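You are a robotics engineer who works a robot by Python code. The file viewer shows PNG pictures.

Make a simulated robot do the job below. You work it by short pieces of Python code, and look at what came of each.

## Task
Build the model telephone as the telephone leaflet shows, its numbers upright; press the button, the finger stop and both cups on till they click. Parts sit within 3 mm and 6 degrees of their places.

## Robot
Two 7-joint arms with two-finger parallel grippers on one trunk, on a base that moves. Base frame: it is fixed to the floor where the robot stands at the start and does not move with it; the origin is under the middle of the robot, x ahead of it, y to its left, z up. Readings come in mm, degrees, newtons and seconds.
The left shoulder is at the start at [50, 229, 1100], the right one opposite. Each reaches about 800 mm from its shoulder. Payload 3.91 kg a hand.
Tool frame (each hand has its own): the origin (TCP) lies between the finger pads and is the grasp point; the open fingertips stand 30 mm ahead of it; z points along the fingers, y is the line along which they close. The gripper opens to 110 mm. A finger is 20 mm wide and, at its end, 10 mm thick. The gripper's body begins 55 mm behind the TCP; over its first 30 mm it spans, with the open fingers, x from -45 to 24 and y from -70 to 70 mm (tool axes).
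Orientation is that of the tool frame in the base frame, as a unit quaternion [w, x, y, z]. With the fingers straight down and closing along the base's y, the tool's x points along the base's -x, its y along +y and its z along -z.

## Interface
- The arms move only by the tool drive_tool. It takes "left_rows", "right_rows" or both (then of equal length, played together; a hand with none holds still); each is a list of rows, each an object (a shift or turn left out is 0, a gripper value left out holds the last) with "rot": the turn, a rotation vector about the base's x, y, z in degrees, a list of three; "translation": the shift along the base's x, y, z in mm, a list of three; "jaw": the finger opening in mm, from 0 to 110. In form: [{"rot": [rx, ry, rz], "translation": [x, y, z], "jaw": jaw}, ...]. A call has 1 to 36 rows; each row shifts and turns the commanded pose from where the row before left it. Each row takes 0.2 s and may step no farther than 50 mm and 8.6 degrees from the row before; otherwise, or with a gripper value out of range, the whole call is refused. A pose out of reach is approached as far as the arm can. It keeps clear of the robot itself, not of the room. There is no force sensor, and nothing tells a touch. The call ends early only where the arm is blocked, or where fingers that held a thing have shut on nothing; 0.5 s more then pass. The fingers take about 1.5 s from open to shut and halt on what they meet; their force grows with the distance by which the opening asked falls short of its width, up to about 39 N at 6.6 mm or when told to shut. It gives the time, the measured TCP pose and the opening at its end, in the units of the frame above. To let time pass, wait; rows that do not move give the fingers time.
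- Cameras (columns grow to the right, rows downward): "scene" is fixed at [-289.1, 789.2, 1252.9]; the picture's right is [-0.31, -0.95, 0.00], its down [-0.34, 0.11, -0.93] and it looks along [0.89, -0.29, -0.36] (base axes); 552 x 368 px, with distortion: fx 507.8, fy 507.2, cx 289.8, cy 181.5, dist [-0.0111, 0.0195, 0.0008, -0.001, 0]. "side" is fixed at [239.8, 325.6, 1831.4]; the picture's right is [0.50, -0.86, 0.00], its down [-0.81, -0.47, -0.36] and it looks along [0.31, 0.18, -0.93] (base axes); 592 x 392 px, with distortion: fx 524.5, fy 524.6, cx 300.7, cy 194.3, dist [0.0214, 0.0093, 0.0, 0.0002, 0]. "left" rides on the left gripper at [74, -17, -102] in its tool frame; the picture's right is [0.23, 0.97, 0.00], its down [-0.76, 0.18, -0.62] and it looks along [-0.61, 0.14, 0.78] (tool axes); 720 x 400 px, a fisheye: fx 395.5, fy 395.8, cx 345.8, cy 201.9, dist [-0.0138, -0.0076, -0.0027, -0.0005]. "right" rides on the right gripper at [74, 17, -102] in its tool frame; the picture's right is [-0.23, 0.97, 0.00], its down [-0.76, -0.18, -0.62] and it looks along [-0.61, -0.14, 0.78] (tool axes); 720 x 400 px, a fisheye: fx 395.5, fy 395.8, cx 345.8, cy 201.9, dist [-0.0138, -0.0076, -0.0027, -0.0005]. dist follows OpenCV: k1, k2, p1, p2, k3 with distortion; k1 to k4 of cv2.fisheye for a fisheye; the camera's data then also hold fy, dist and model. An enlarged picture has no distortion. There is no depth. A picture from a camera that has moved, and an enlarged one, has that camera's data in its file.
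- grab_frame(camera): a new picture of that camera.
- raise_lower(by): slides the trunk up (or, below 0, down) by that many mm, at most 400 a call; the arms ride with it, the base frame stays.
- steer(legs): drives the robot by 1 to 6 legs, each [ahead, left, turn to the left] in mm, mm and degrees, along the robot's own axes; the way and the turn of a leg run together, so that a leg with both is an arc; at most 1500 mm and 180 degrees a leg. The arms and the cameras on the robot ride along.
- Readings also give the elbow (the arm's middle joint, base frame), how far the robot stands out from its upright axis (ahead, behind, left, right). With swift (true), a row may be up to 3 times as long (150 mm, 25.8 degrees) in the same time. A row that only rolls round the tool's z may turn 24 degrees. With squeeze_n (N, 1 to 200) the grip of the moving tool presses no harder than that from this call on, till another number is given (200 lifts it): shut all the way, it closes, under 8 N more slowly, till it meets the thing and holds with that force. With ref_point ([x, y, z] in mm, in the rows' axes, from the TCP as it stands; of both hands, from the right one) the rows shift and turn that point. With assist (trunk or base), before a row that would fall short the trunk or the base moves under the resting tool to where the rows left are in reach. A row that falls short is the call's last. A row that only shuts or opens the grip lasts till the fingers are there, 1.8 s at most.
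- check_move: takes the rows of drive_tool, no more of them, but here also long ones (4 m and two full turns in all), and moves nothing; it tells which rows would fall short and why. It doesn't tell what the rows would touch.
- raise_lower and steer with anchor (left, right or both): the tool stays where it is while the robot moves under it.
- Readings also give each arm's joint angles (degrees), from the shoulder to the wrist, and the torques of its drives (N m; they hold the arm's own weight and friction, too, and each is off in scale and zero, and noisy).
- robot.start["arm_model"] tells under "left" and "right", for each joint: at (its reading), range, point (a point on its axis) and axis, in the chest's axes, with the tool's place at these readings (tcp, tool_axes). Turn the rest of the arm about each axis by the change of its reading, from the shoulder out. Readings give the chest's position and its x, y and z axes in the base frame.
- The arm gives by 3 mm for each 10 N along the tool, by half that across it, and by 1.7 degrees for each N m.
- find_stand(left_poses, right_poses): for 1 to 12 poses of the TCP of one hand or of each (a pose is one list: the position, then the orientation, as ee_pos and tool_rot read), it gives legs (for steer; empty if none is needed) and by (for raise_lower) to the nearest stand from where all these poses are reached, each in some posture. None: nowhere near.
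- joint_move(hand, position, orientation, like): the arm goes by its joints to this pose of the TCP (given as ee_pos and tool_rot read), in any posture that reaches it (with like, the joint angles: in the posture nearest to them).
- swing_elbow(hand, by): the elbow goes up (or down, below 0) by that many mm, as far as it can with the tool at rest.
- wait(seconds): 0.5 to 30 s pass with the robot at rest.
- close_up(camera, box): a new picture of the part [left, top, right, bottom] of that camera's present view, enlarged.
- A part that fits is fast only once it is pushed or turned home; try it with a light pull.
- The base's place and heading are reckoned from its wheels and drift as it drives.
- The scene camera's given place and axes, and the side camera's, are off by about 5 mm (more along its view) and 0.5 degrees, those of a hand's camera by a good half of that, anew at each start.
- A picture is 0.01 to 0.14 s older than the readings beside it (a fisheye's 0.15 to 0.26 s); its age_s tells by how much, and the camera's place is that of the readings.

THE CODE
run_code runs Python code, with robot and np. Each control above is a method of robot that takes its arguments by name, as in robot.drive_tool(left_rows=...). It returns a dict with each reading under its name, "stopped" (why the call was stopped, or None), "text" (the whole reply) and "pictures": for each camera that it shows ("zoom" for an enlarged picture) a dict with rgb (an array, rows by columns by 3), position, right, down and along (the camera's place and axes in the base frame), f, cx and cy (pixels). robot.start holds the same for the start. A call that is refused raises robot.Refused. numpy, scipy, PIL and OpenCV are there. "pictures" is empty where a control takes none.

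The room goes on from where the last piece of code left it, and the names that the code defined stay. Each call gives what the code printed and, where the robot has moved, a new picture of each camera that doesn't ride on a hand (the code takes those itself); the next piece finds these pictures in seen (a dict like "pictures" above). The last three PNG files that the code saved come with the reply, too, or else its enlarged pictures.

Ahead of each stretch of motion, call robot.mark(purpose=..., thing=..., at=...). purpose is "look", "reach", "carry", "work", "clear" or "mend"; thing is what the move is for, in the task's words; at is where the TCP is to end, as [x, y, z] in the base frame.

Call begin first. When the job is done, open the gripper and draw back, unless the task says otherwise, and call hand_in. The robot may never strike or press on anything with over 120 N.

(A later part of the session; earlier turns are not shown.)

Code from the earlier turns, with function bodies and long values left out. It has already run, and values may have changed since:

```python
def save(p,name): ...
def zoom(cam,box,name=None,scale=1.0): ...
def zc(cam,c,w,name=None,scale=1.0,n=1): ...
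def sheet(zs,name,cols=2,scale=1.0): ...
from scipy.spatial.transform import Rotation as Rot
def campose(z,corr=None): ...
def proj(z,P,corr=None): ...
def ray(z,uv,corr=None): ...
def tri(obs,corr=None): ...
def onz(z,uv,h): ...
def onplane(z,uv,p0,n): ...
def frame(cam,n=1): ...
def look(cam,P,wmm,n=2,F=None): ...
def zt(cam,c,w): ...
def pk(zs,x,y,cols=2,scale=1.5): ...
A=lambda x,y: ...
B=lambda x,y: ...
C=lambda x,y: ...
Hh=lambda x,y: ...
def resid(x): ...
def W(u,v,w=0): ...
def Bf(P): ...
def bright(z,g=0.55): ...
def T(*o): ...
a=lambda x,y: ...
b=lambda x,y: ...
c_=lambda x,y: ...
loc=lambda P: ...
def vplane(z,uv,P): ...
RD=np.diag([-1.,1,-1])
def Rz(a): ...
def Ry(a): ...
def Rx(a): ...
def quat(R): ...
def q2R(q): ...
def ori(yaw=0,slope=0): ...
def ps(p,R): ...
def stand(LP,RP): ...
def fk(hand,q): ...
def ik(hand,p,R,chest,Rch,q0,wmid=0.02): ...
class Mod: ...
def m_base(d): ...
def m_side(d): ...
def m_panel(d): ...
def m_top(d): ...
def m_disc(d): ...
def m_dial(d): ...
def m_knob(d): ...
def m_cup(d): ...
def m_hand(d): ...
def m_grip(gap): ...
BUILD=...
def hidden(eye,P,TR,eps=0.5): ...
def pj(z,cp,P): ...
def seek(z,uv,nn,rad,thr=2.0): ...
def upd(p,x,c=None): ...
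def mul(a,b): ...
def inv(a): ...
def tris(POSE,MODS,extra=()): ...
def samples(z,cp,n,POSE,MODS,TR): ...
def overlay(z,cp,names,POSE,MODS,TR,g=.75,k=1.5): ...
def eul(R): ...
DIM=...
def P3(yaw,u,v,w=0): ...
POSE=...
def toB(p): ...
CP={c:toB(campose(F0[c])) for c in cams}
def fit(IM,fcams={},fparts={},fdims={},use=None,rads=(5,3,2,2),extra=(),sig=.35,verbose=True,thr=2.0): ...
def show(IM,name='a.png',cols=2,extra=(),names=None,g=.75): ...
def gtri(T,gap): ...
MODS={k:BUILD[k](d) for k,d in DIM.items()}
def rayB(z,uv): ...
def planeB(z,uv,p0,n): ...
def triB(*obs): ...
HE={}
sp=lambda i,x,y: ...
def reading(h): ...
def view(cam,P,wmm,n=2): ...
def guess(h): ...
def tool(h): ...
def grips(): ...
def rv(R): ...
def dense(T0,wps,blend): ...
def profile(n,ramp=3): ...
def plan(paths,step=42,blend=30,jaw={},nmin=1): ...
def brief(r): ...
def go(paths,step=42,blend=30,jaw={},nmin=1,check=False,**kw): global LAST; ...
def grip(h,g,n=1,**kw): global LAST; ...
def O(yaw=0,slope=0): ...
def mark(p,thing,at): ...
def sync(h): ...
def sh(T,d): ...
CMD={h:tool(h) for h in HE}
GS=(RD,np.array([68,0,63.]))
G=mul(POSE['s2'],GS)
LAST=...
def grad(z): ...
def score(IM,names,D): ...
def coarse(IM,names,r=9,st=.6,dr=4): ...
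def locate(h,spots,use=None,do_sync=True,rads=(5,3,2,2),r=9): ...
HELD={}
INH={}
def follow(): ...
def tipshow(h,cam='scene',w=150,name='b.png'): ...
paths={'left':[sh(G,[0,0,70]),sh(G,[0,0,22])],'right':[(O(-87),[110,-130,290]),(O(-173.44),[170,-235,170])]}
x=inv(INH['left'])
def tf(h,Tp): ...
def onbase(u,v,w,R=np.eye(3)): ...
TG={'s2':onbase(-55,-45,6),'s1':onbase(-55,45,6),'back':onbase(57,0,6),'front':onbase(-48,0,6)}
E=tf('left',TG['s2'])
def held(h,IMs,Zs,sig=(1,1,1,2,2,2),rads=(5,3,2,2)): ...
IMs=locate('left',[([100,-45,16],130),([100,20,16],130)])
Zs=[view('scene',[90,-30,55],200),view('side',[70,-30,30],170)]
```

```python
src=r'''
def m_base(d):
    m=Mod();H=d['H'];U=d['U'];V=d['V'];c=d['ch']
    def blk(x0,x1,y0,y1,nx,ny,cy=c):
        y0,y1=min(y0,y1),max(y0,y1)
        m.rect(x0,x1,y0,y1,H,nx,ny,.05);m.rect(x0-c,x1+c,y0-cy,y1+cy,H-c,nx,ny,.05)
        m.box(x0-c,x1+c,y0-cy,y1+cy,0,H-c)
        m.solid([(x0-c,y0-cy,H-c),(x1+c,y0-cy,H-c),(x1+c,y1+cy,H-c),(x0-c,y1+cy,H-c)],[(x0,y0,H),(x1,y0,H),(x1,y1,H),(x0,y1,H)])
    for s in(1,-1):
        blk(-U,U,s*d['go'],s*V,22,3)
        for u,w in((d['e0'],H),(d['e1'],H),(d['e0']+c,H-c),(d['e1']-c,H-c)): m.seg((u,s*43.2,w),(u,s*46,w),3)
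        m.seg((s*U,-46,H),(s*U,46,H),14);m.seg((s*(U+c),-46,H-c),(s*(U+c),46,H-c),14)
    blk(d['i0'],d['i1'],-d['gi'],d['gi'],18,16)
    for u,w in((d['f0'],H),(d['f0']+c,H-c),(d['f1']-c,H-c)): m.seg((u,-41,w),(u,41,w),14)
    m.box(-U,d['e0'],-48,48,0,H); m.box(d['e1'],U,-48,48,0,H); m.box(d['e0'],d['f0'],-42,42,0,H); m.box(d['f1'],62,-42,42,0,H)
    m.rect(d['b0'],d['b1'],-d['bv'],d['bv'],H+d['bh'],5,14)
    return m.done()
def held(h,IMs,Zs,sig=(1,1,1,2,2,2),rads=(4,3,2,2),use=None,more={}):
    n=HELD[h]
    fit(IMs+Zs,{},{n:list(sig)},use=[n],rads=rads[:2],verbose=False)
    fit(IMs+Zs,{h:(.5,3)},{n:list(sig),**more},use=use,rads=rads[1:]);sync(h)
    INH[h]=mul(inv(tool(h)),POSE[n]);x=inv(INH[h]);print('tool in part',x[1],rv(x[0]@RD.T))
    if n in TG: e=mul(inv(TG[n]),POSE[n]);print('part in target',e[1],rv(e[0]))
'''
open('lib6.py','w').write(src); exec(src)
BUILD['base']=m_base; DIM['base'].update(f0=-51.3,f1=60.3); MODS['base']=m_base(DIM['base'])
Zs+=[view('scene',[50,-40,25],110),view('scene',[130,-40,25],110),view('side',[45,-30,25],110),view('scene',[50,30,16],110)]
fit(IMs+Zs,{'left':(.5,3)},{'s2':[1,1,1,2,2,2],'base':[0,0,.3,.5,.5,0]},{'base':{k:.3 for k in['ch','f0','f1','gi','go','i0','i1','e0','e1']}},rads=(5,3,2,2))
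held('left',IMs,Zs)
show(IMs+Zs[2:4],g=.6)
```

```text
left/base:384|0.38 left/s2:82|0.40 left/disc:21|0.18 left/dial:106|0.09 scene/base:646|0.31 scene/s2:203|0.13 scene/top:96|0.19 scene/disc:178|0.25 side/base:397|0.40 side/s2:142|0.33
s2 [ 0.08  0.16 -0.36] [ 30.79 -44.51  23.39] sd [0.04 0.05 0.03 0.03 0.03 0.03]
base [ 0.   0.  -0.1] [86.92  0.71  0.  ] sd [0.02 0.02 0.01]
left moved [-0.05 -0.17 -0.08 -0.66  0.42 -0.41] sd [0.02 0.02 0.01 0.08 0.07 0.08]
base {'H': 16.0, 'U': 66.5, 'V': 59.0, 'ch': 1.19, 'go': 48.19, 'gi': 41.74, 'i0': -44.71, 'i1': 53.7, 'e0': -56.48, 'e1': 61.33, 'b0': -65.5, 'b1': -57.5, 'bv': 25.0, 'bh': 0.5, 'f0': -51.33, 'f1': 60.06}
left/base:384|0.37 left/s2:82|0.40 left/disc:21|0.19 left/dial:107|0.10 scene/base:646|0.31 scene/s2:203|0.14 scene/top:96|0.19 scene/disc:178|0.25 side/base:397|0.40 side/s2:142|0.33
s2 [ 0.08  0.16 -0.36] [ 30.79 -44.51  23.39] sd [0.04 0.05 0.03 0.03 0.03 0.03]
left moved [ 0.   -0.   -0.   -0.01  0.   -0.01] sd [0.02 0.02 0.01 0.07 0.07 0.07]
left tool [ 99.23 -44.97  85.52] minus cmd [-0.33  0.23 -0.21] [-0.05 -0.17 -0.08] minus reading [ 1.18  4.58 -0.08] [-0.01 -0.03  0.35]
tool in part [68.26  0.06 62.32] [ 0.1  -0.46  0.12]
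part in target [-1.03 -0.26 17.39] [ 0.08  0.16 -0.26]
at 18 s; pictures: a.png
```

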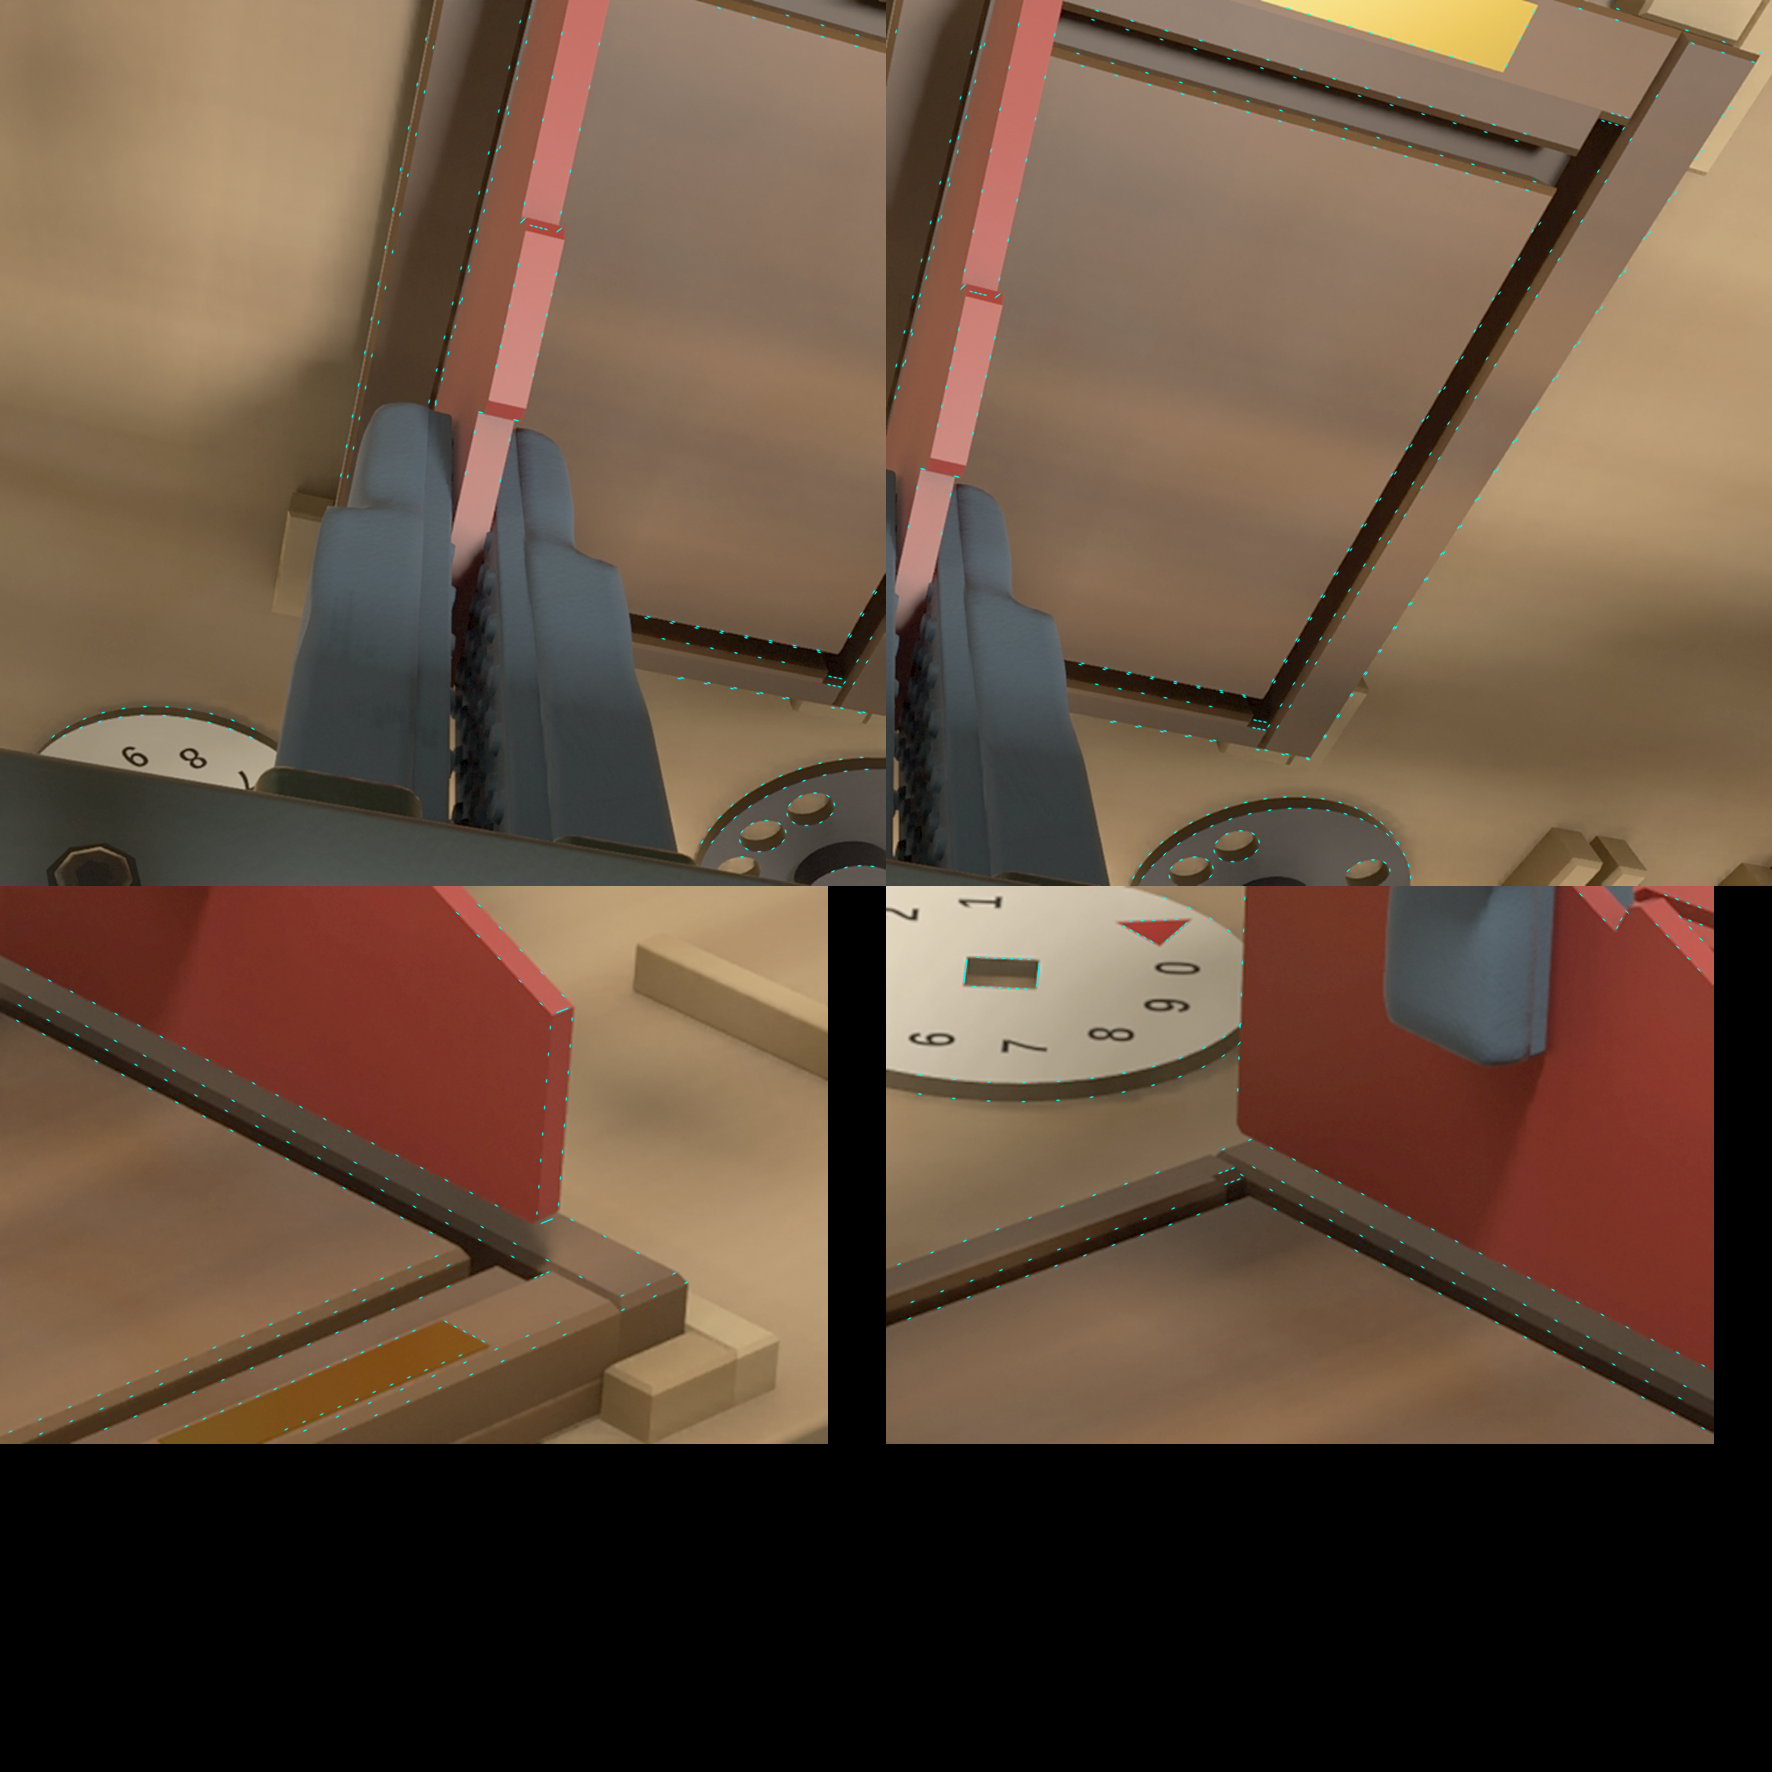

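```python
DIM['base'].update(ch=1.1); MODS['base']=m_base(DIM['base'])
TG={'s2':onbase(-55,-45,6),'s1':onbase(-55,45,6),'back':onbase(57,0,6),'front':onbase(-48,0,6)}
E=tf('left',TG['s2'])
go({'left':[sh(E,[0,0,11.2])]},step=5)
def again(h,spots,fixed,use=None,more={},r=2.5):
    CP[h]=mul(CMD[h],HE[h]);follow()
    IMs=locate(h,spots,use=[n for n in (use or POSE) if n!=HELD[h]],do_sync=False,r=r)
    Zs=[view(*f) for f in fixed]
    held(h,IMs,Zs,use=use,more=more);return IMs+Zs
SP=[([100,-45,16],130),([100,20,16],130)];FX=[('scene',[90,-30,55],200),('side',[70,-30,30],140),('scene',[50,-40,25],110),('scene',[130,-40,25],110)]
I=again('left',SP,FX)
show(I[1:2]+I[4:5],g=.6)
```

```text
2 rows t 18.8 stopped None chest z 1160.1
  left [101.41 -46.33  79.22] vs cmd [ 1.3  -2.08 -0.3 ] [ 0.09  0.2  -0.61] gap 3.5 q [ 80.  -0. -92.  73.  80. -85.  74.] tq [13.9, -1.55, 5.11, 0.76, -0.07, 0.07, 0.04] elb [ -1. 235. 296.]
  right [ 169.02 -236.62  168.2 ] vs cmd [-0.98 -1.62 -1.8 ] [-0.24 -0.09 -0.03] gap 34.3 q [ 104.   44. -110.   84.  -79.   81.   31.] tq [12.4, -1.13, 6.1, -1.1, 0.01, 0.07, -0.08] elb [ -81. -406.  405.]
["left joints allow a turn about the tool's z of: [240.0, -100.0]"]
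coarse [-0.34 -0.2  -2.47] 2.97 1.22
left/base:393|0.37 left/disc:19|0.20 left/dial:125|0.12 left/s1:2|0.05
left moved [ 0.03  0.24 -0.29  0.4  -0.13  0.49] sd [0.03 0.02 0.01 0.08 0.09 0.08]
left/base:393|0.39 left/s2:99|0.28 left/disc:19|0.32 left/dial:125|0.15 left/s1:2|0.14 scene/base:389|0.44 scene/s2:100|0.44 scene/top:111|0.21 scene/disc:174|0.24 side/base:151|0.35 side/s2:74|0.39
s2 [ 0.05 -0.26 -0.32] [ 32.15 -44.23  21.13] sd [0.04 0.1  0.04 0.04 0.03 0.08]
left moved [-0.03  0.03  0.01  0.1   0.06  0.12] sd [0.02 0.02 0.01 0.07 0.07 0.08]
left tool [100.55 -44.47  82.26] minus cmd [ 0.44 -0.22  2.74] [ 0.01  0.27 -0.29] minus reading [0.32 6.44 2.97] [-0.08  0.08  0.33]
tool in part [68.68  0.19 60.82] [0.06 0.08 0.05]
part in target [ 0.31 -0.04 15.13] [ 0.05 -0.26 -0.22]
at 19 s; pictures: scene, side, a.png
```

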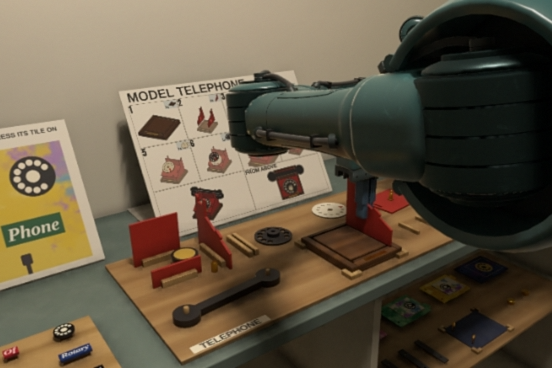

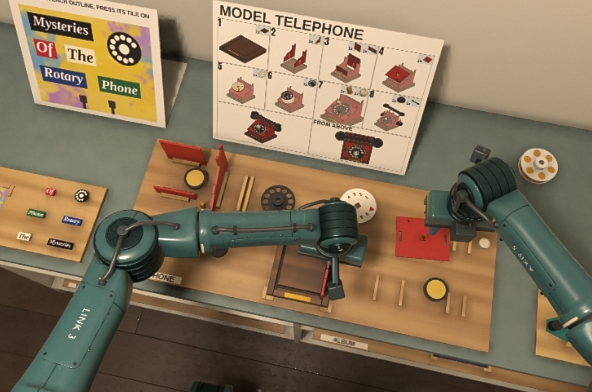

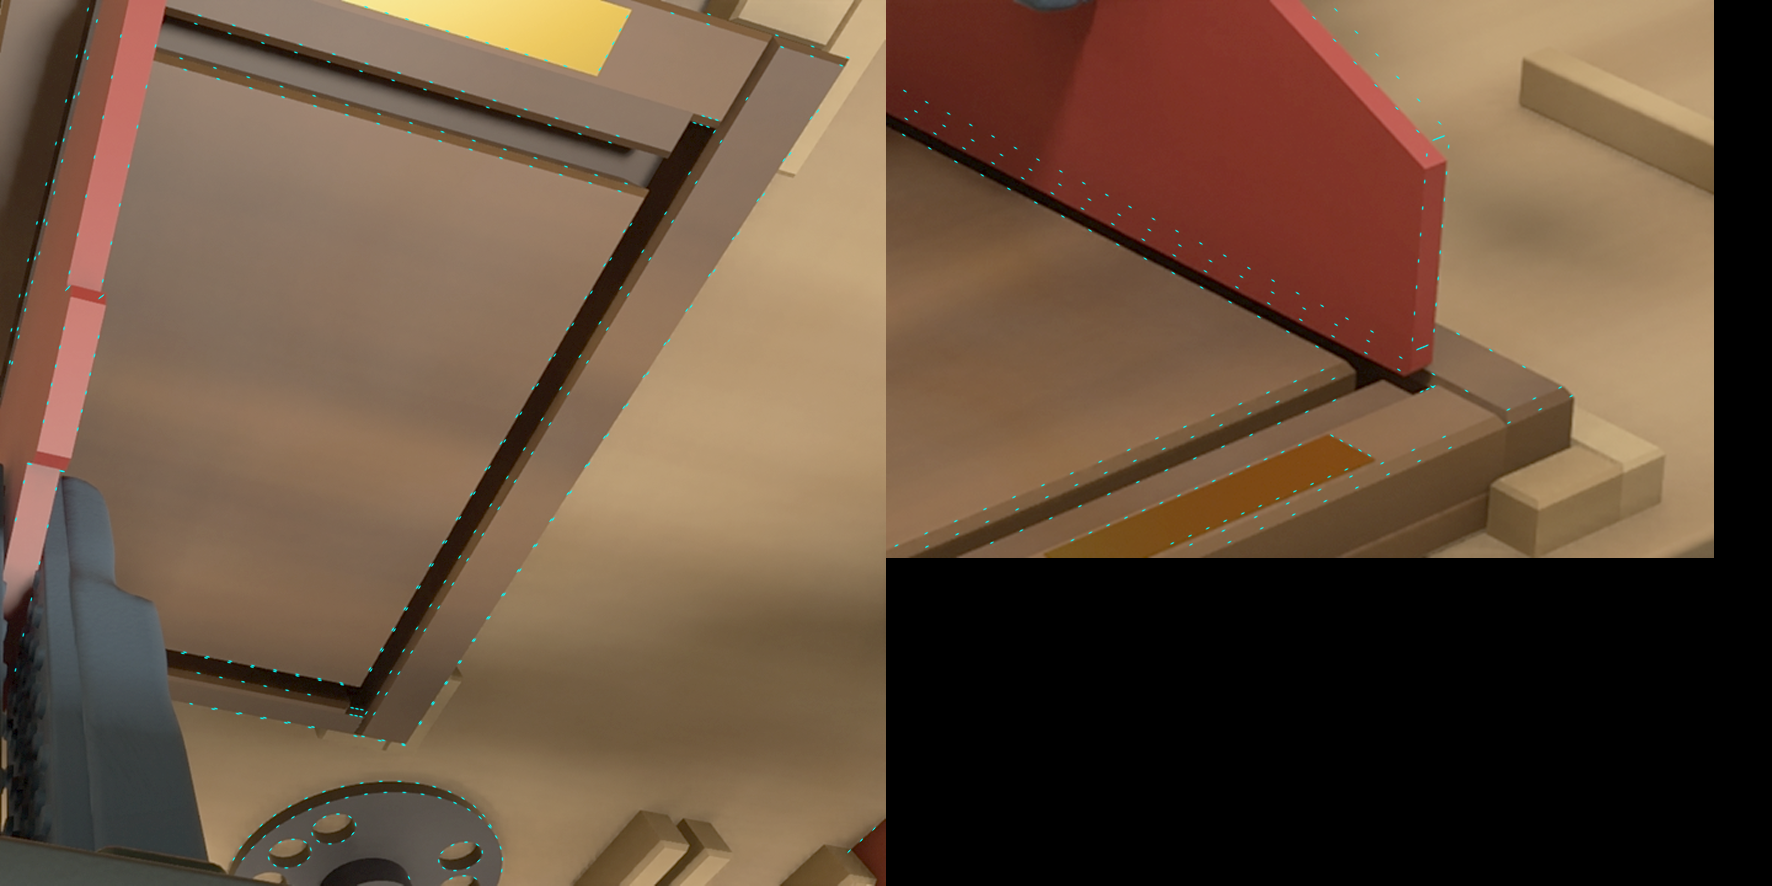

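```python
def rest(s=.5):
    global LAST
    LAST=robot.wait(seconds=s)
INH['left']=inv((Rot.from_rotvec(np.radians([.1,-.4,.12])).as_matrix()@RD,np.array([68.26,.06,62.25])))
CMD['left']=sh(E,[0,0,11.2])
rest()
I=again('left',SP,FX)
show(I[1:2]+I[4:5],g=.6)
```

```text
coarse [-0.39  0.22  0.39] 3.05 1.37
left/base:388|0.35 left/disc:17|0.16 left/dial:102|0.12 left/s1:2|1.19
left moved [ 0.06  0.23 -0.27  0.43  0.11  0.38] sd [0.03 0.02 0.01 0.08 0.09 0.08]
left/base:384|0.33 left/s2:94|0.22 left/disc:17|0.10 left/dial:102|0.13 left/s1:2|1.20 scene/base:348|0.41 scene/s2:204|0.18 scene/top:119|0.23 scene/disc:174|0.24 side/base:152|0.37 side/s2:77|0.47
s2 [ 0.07  0.21 -0.35] [ 32.1  -44.25  17.24] sd [0.04 0.05 0.03 0.03 0.03 0.03]
left moved [ 0.05 -0.01  0.01 -0.01 -0.16 -0.12] sd [0.02 0.02 0.01 0.07 0.07 0.07]
left tool [100.58 -44.65  79.14] minus cmd [ 0.47 -0.4  -0.38] [ 0.11  0.23 -0.26] minus reading [ 0.39  6.36 -0.16] [0.02 0.03 0.35]
tool in part [68.25  0.09 62.15] [ 0.14 -0.45  0.11]
part in target [ 0.25 -0.06 11.24] [ 0.07  0.21 -0.26]
at 19 s; pictures: scene, side, a.png
```

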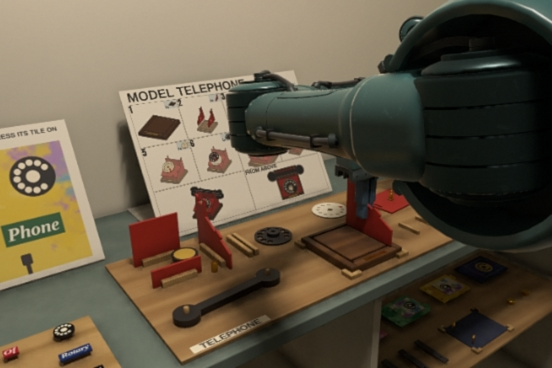

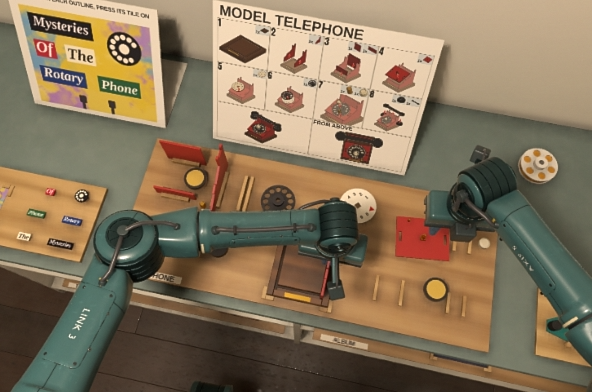

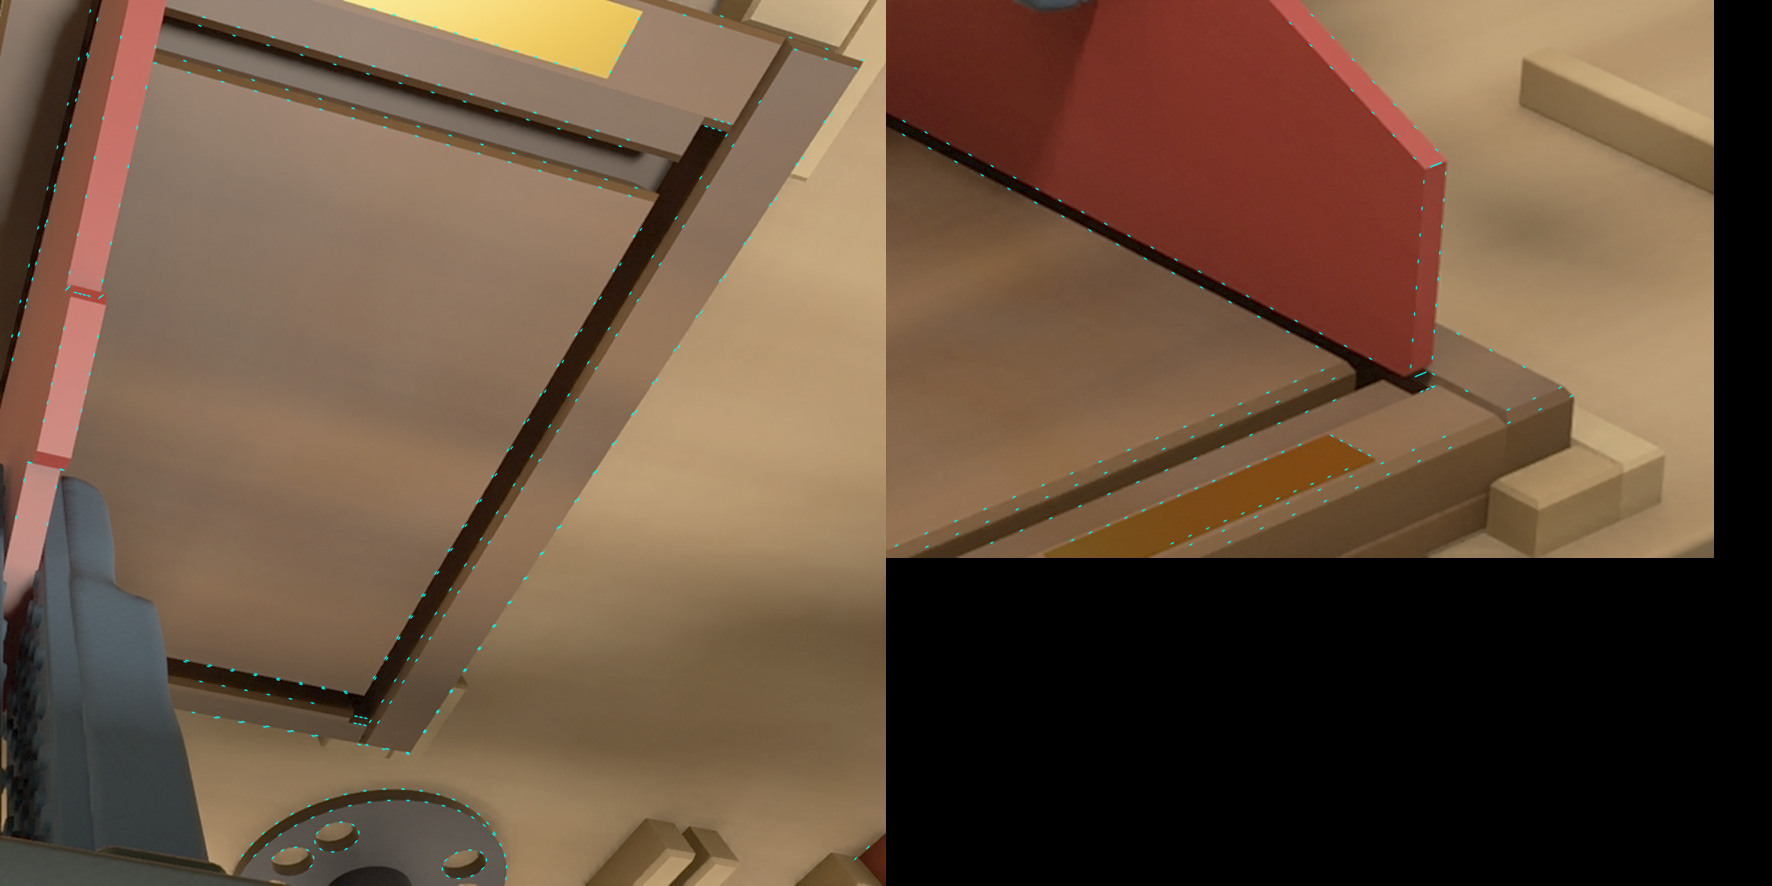

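```python
E=tf('left',TG['s2'])
go({'left':[sh(E,[0,0,8.5]),sh(E,[0,0,-.3])]},step=4,blend=1)
rest()
I=again('left',SP,FX,more={'base':[0,0,.3,.5,.5,0]})
show(I[1:3],g=.6)
```

```text
6 rows t 20.7 stopped None chest z 1160.2
  left [100.4  -42.06  69.34] vs cmd [0.3  2.16 1.49] [-0.33  0.01 -0.02] gap 3.5 q [ 79.   0. -92.  73.  79. -84.  74.] tq [13.21, -1.61, 5.11, 1.02, 0.1, -0.18, 0.03] elb [ -3. 231. 289.]
  right [ 169.05 -236.53  168.3 ] vs cmd [-0.95 -1.53 -1.7 ] [-0.24 -0.09 -0.03] gap 34.3 q [ 104.   44. -110.   84.  -79.   81.   31.] tq [12.32, -0.95, 6.22, -1.22, 0.01, 0.03, -0.06] elb [ -81. -406.  405.]
["left joints allow a turn about the tool's z of: [240.0, -100.0]"]
coarse [-0.11  0.08 -0.05] 3.26 1.36
left/base:401|0.37 left/disc:5|0.25 left/dial:65|0.13 left/s1:7|1.21
left moved [-0.31 -0.07  0.28  0.16  0.67  0.35] sd [0.04 0.03 0.02 0.08 0.1  0.09]
left/base:400|0.38 left/s2:69|0.35 left/disc:5|0.15 left/dial:65|0.15 left/s1:7|1.51 scene/base:348|0.35 scene/s2:139|0.13 scene/top:107|0.20 scene/disc:174|0.24 side/base:140|0.25 side/s2:75|0.34
s2 [-0.24 -0.14  0.18] [ 32.17 -44.52   5.98] sd [0.06 0.08 0.04 0.03 0.03 0.06]
base [ 0.    0.   -0.08] [86.83  0.62  0.  ] sd [0.02 0.02 0.02]
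left moved [ 0.02 -0.04  0.02 -0.17 -0.17 -0.08] sd [0.03 0.02 0.02 0.07 0.08 0.07]
left tool [100.3  -43.95  68.22] minus cmd [0.2  0.27 0.37] [-0.29 -0.11  0.29] minus reading [ 0.29  4.47 -1.27] [ 0.04 -0.12  0.32]
tool in part [68.28  0.1  62.08] [ 0.09 -0.41  0.13]
part in target [ 0.33 -0.33 -0.02] [-0.24 -0.14  0.28]
at 21 s; pictures: scene, side, a.png
```

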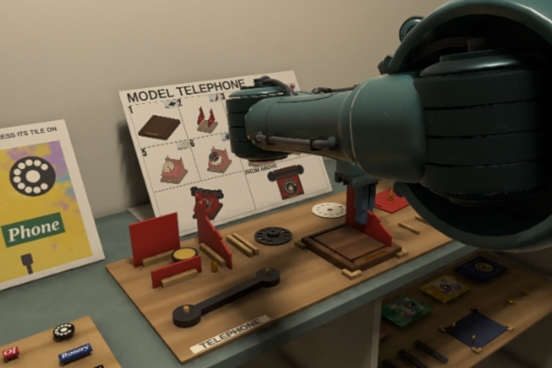

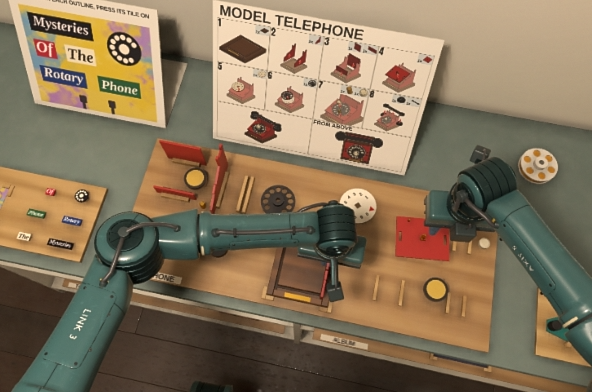

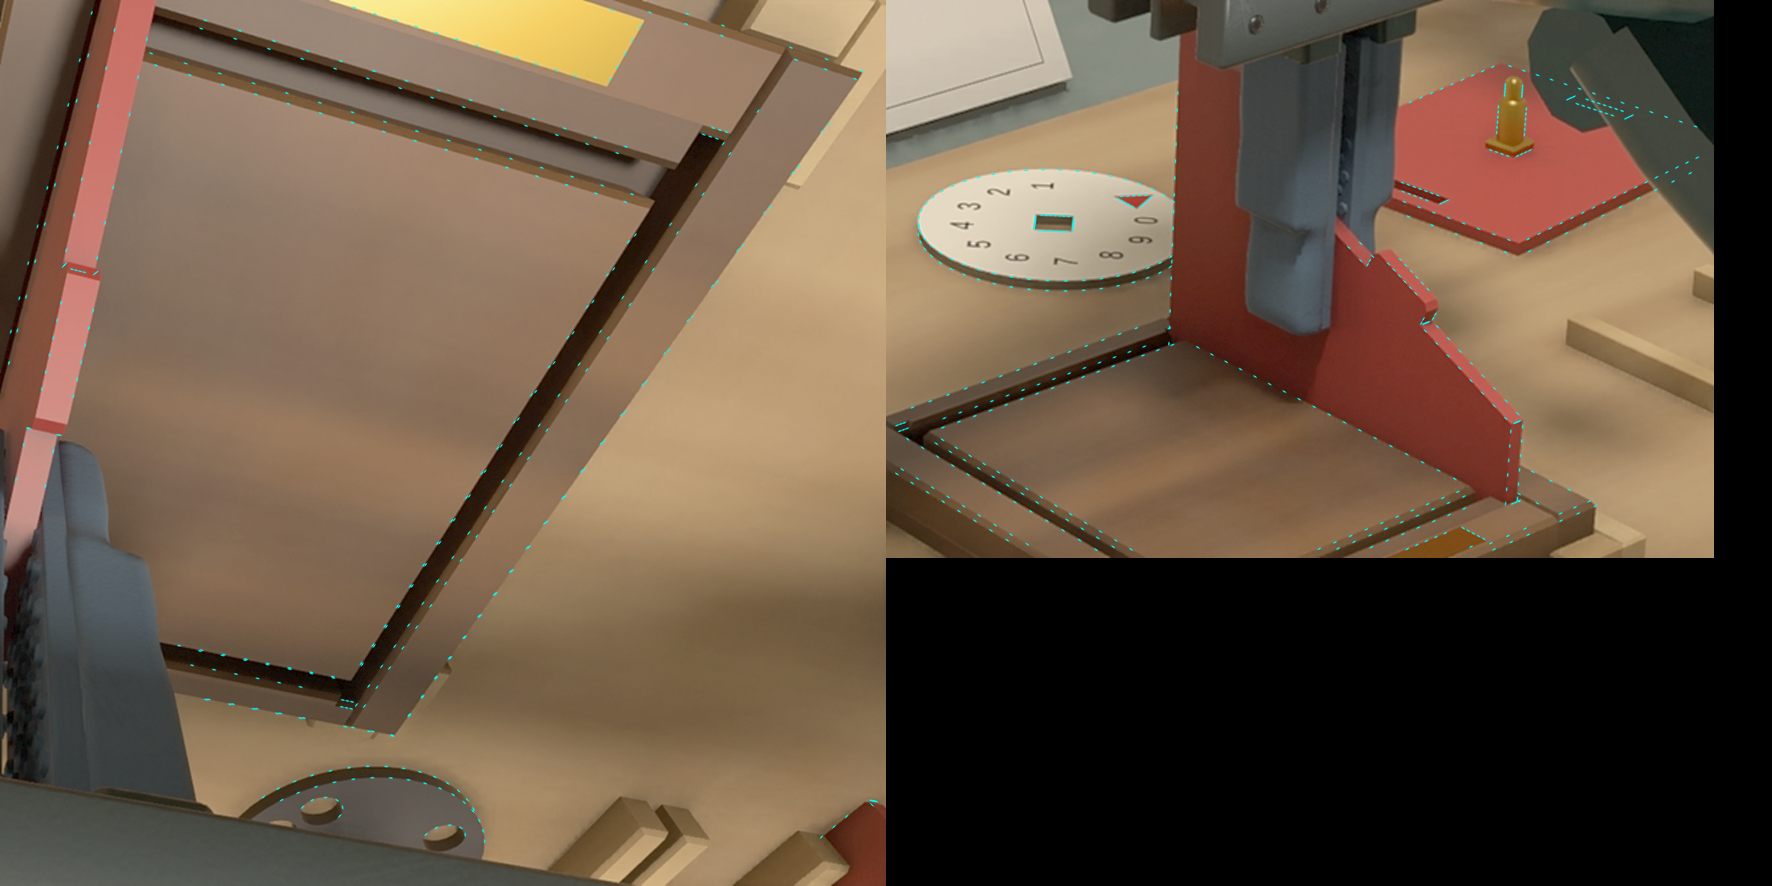

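```python
C0=CMD['left']
mark('clear','first side wall',C0[1]+[0,0,80])
grip('left',24); HELD.pop('left')
G=mul(POSE['s1'],GS)
mark('reach','second side wall',G[1])
pre=np.array([-.6,-.4,0])
go({'left':[sh(C0,[-3,0,88]),sh(G,pre+[-5,0,92]),sh(G,pre)]},step=42,blend=[(35,60),(60,35)])
rest(); CP['left']=mul(CMD['left'],HE['left'])
IMs=locate('left',[([215,150,20],150),([220,260,30],140)],r=4)
print('to grasp',G[1]-CMD['left'][1])
Zs=[view('scene',[90,-40,55],200),view('side',[90,-40,50],220)]
fit(Zs,{},{'s2':[1,1,1,1,1,1]},use=['s2'])
show(IMs+Zs)
```

```text
t 21.8 left gap 23.6 None pos vs cmd [-2.02 -0.06 -1.  ]
13 rows t 24.9 stopped None chest z 1159.4
  left [224.   204.65  62.42] vs cmd [-0.72 -0.37 -0.58] [-0.04 -0.23 -0.48] gap 23.6 q [ 78.  26. -88.  63.  82. -82.  38.] tq [15.93, 0.79, 4.65, 1.12, -0.05, 0.0, 0.09] elb [-21. 369. 297.]
  right [ 169.05 -236.53  168.2 ] vs cmd [-0.95 -1.53 -1.8 ] [-0.24 -0.09 -0.03] gap 34.3 q [ 104.   44. -110.   84.  -79.   81.   31.] tq [12.2, -1.42, 6.07, -1.28, 0.0, 0.03, -0.09] elb [ -81. -406.  405.]
["left joints allow a turn about the tool's z of: [210.0, -130.0]"]
coarse [ 0.12 -0.39 -0.41] 2.81 0.71
left/s1:190|0.19 left/dial:200|0.11 left/back:9|0.13 left/front:75|0.30 left/stop:68|0.37 left/cupL:90|0.14
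left moved [ 0.11 -0.2  -0.18 -0.4  -0.13 -0.34] sd [0.02 0.05 0.01 0.12 0.05 0.05]
left tool [224.61 205.25  63.35] minus cmd [-0.11  0.23  0.35] [ 0.11 -0.2  -0.18] minus reading [ 0.74  4.9  -0.24] [0.15 0.03 0.29]
to grasp [ 0.71  0.17 -0.35]
scene/s2:132|0.08 side/s2:166|0.30
s2 [-0.09  0.05  0.11] [ 31.93 -44.5    6.06] sd [0.05 0.06 0.04 0.05 0.03 0.05]
at 25 s; pictures: scene, side, a.png
```

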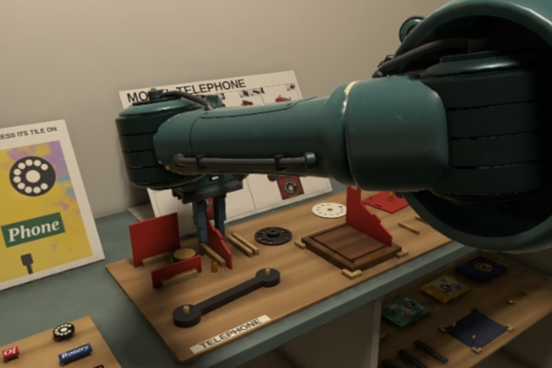

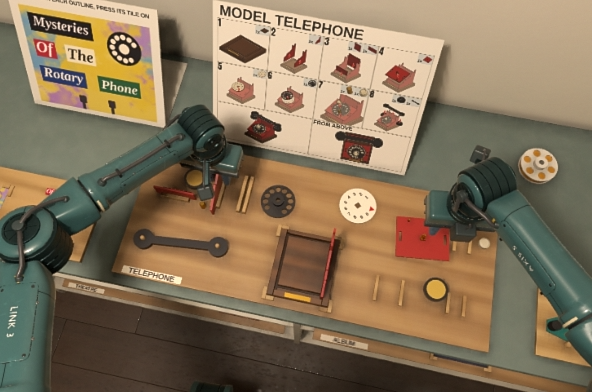

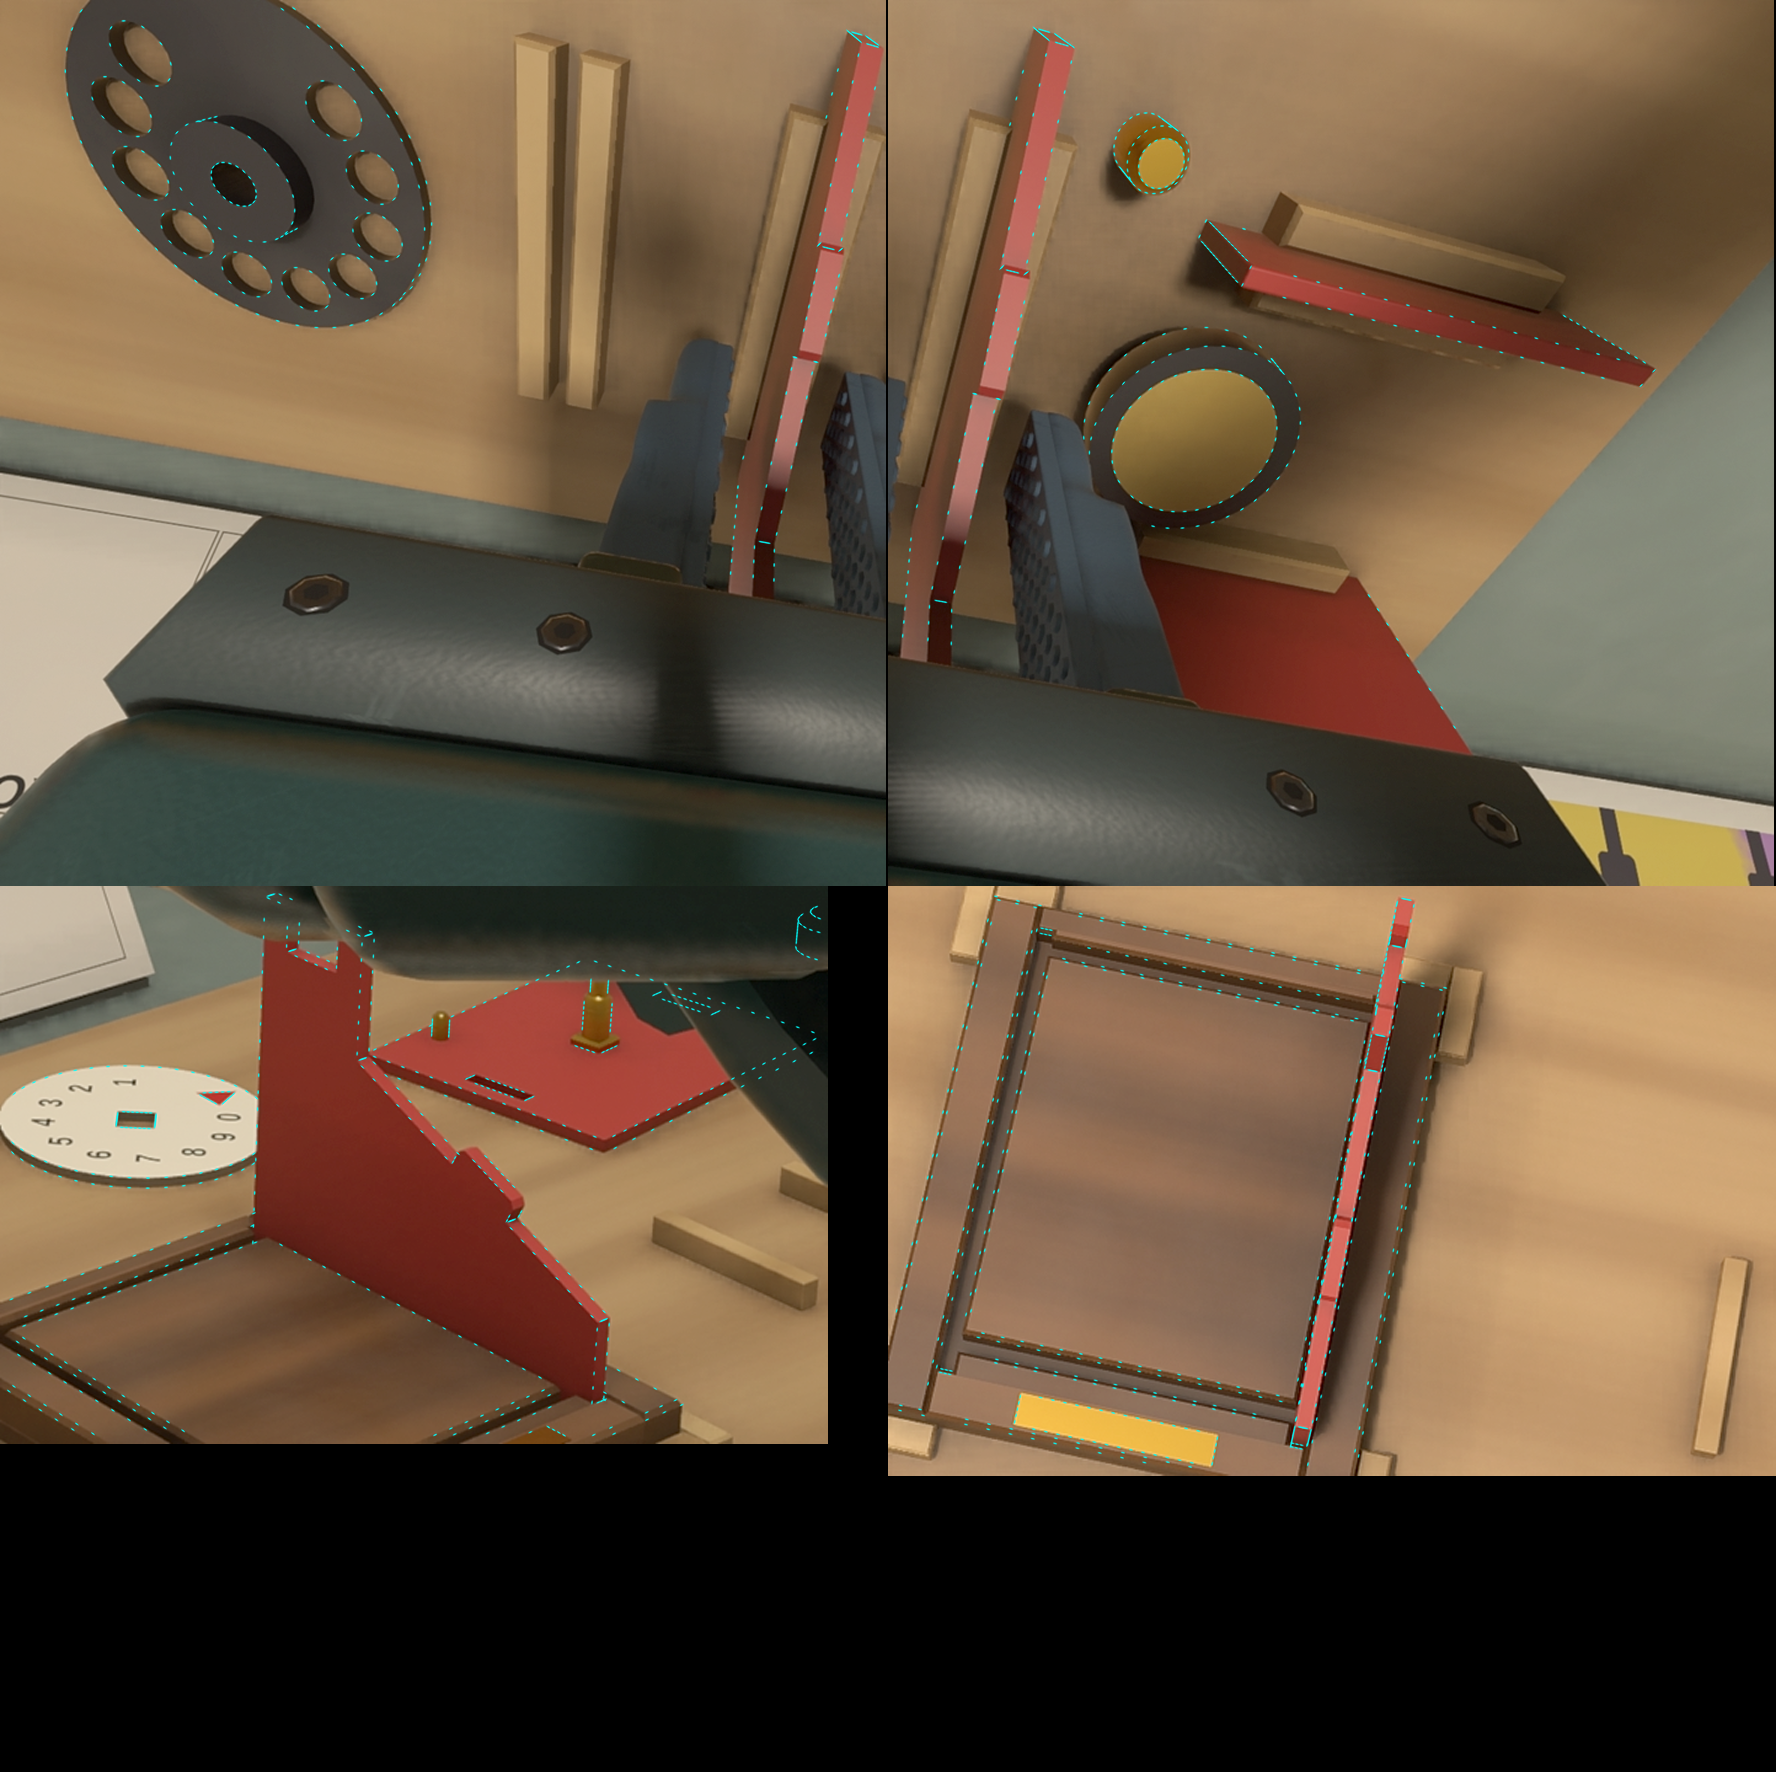

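```python
grip('left',0,squeeze_n=25)
HELD['left']='s1';x=mul(inv(POSE['s1']),CMD['left']);r_=rv(x[0]@RD.T)
INH['left']=inv((Rot.from_rotvec(np.radians([.1,r_[1],.12])).as_matrix()@RD,np.array([x[1][0],.08,x[1][2]])))
TG.update(s1=onbase(-55,45,6))
E=tf('left',TG['s1'])
mark('carry','second side wall',E[1])
go({'left':[sh(CMD['left'],[0,0,58]),sh(E,[0,0,48]),sh(E,[0,0,13.5])]},step=36,blend=[(26,50),(50,25)])
rest()
SP=[([100,45,16],130),([100,-20,16],130)];FX=[('scene',[90,45,55],200),('side',[70,30,30],140),('scene',[50,40,25],110),('scene',[130,40,25],110)]
I=again('left',SP,FX,r=4)
show(I[:4],g=.6)
```

```text
t 26.5 left gap 3.5 None pos vs cmd [-0.09  0.03 -0.1 ]
11 rows t 29.2 stopped None chest z 1158.8
  left [98.97 44.69 81.45] vs cmd [-0.22 -0.99 -1.4 ] [-0.23  0.1   0.07] gap 3.5 q [ 80.  16. -91.  89.  80. -86.  74.] tq [14.06, -0.45, 5.51, 1.38, -0.06, 0.01, 0.08] elb [ -5. 318. 299.]
  right [ 169.05 -236.53  168.3 ] vs cmd [-0.95 -1.53 -1.7 ] [-0.24 -0.09 -0.03] gap 34.3 q [ 104.   44. -110.   84.  -79.   81.   31.] tq [12.17, -0.79, 6.1, -1.35, 0.0, 0.05, -0.07] elb [ -81. -406.  405.]
["left joints allow a turn about the tool's z of: [240.0, -100.0]"]
coarse [0.89 0.63 1.09] 3.03 0.81
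left/base:185|0.45 left/s2:68|0.22 left/disc:9|0.18
left moved [-0.18  0.07  0.3  -0.17  0.3   0.35] sd [0.04 0.03 0.03 0.1  0.14 0.07]
left/base:189|0.36 left/s1:46|0.42 left/s2:68|0.28 left/disc:9|0.18 scene/base:427|0.39 scene/s1:211|0.13 scene/s2:82|0.07 scene/top:68|0.07 scene/disc:30|0.13 scene/dial:110|0.29 side/base:91|0.53 side/s1:44|0.96 side/s2:6|0.31
s1 [-0.07  0.17  0.28] [30.44 44.84 18.8 ] sd [0.05 0.05 0.04 0.04 0.03 0.04]
left moved [ 0.03 -0.03  0.05 -0.12 -0.12 -0.04] sd [0.03 0.03 0.03 0.09 0.11 0.06]
left tool [97.84 45.39 81.98] minus cmd [-1.35 -0.29 -0.87] [-0.15  0.04  0.35] minus reading [-0.26  5.66  0.49] [ 0.08 -0.07  0.28]
tool in part [67.21  0.14 63.38] [ 0.02 -0.33  0.1 ]
part in target [-1.46 -0.86 12.8 ] [-0.07  0.17  0.37]
at 30 s; pictures: scene, side, a.png
```

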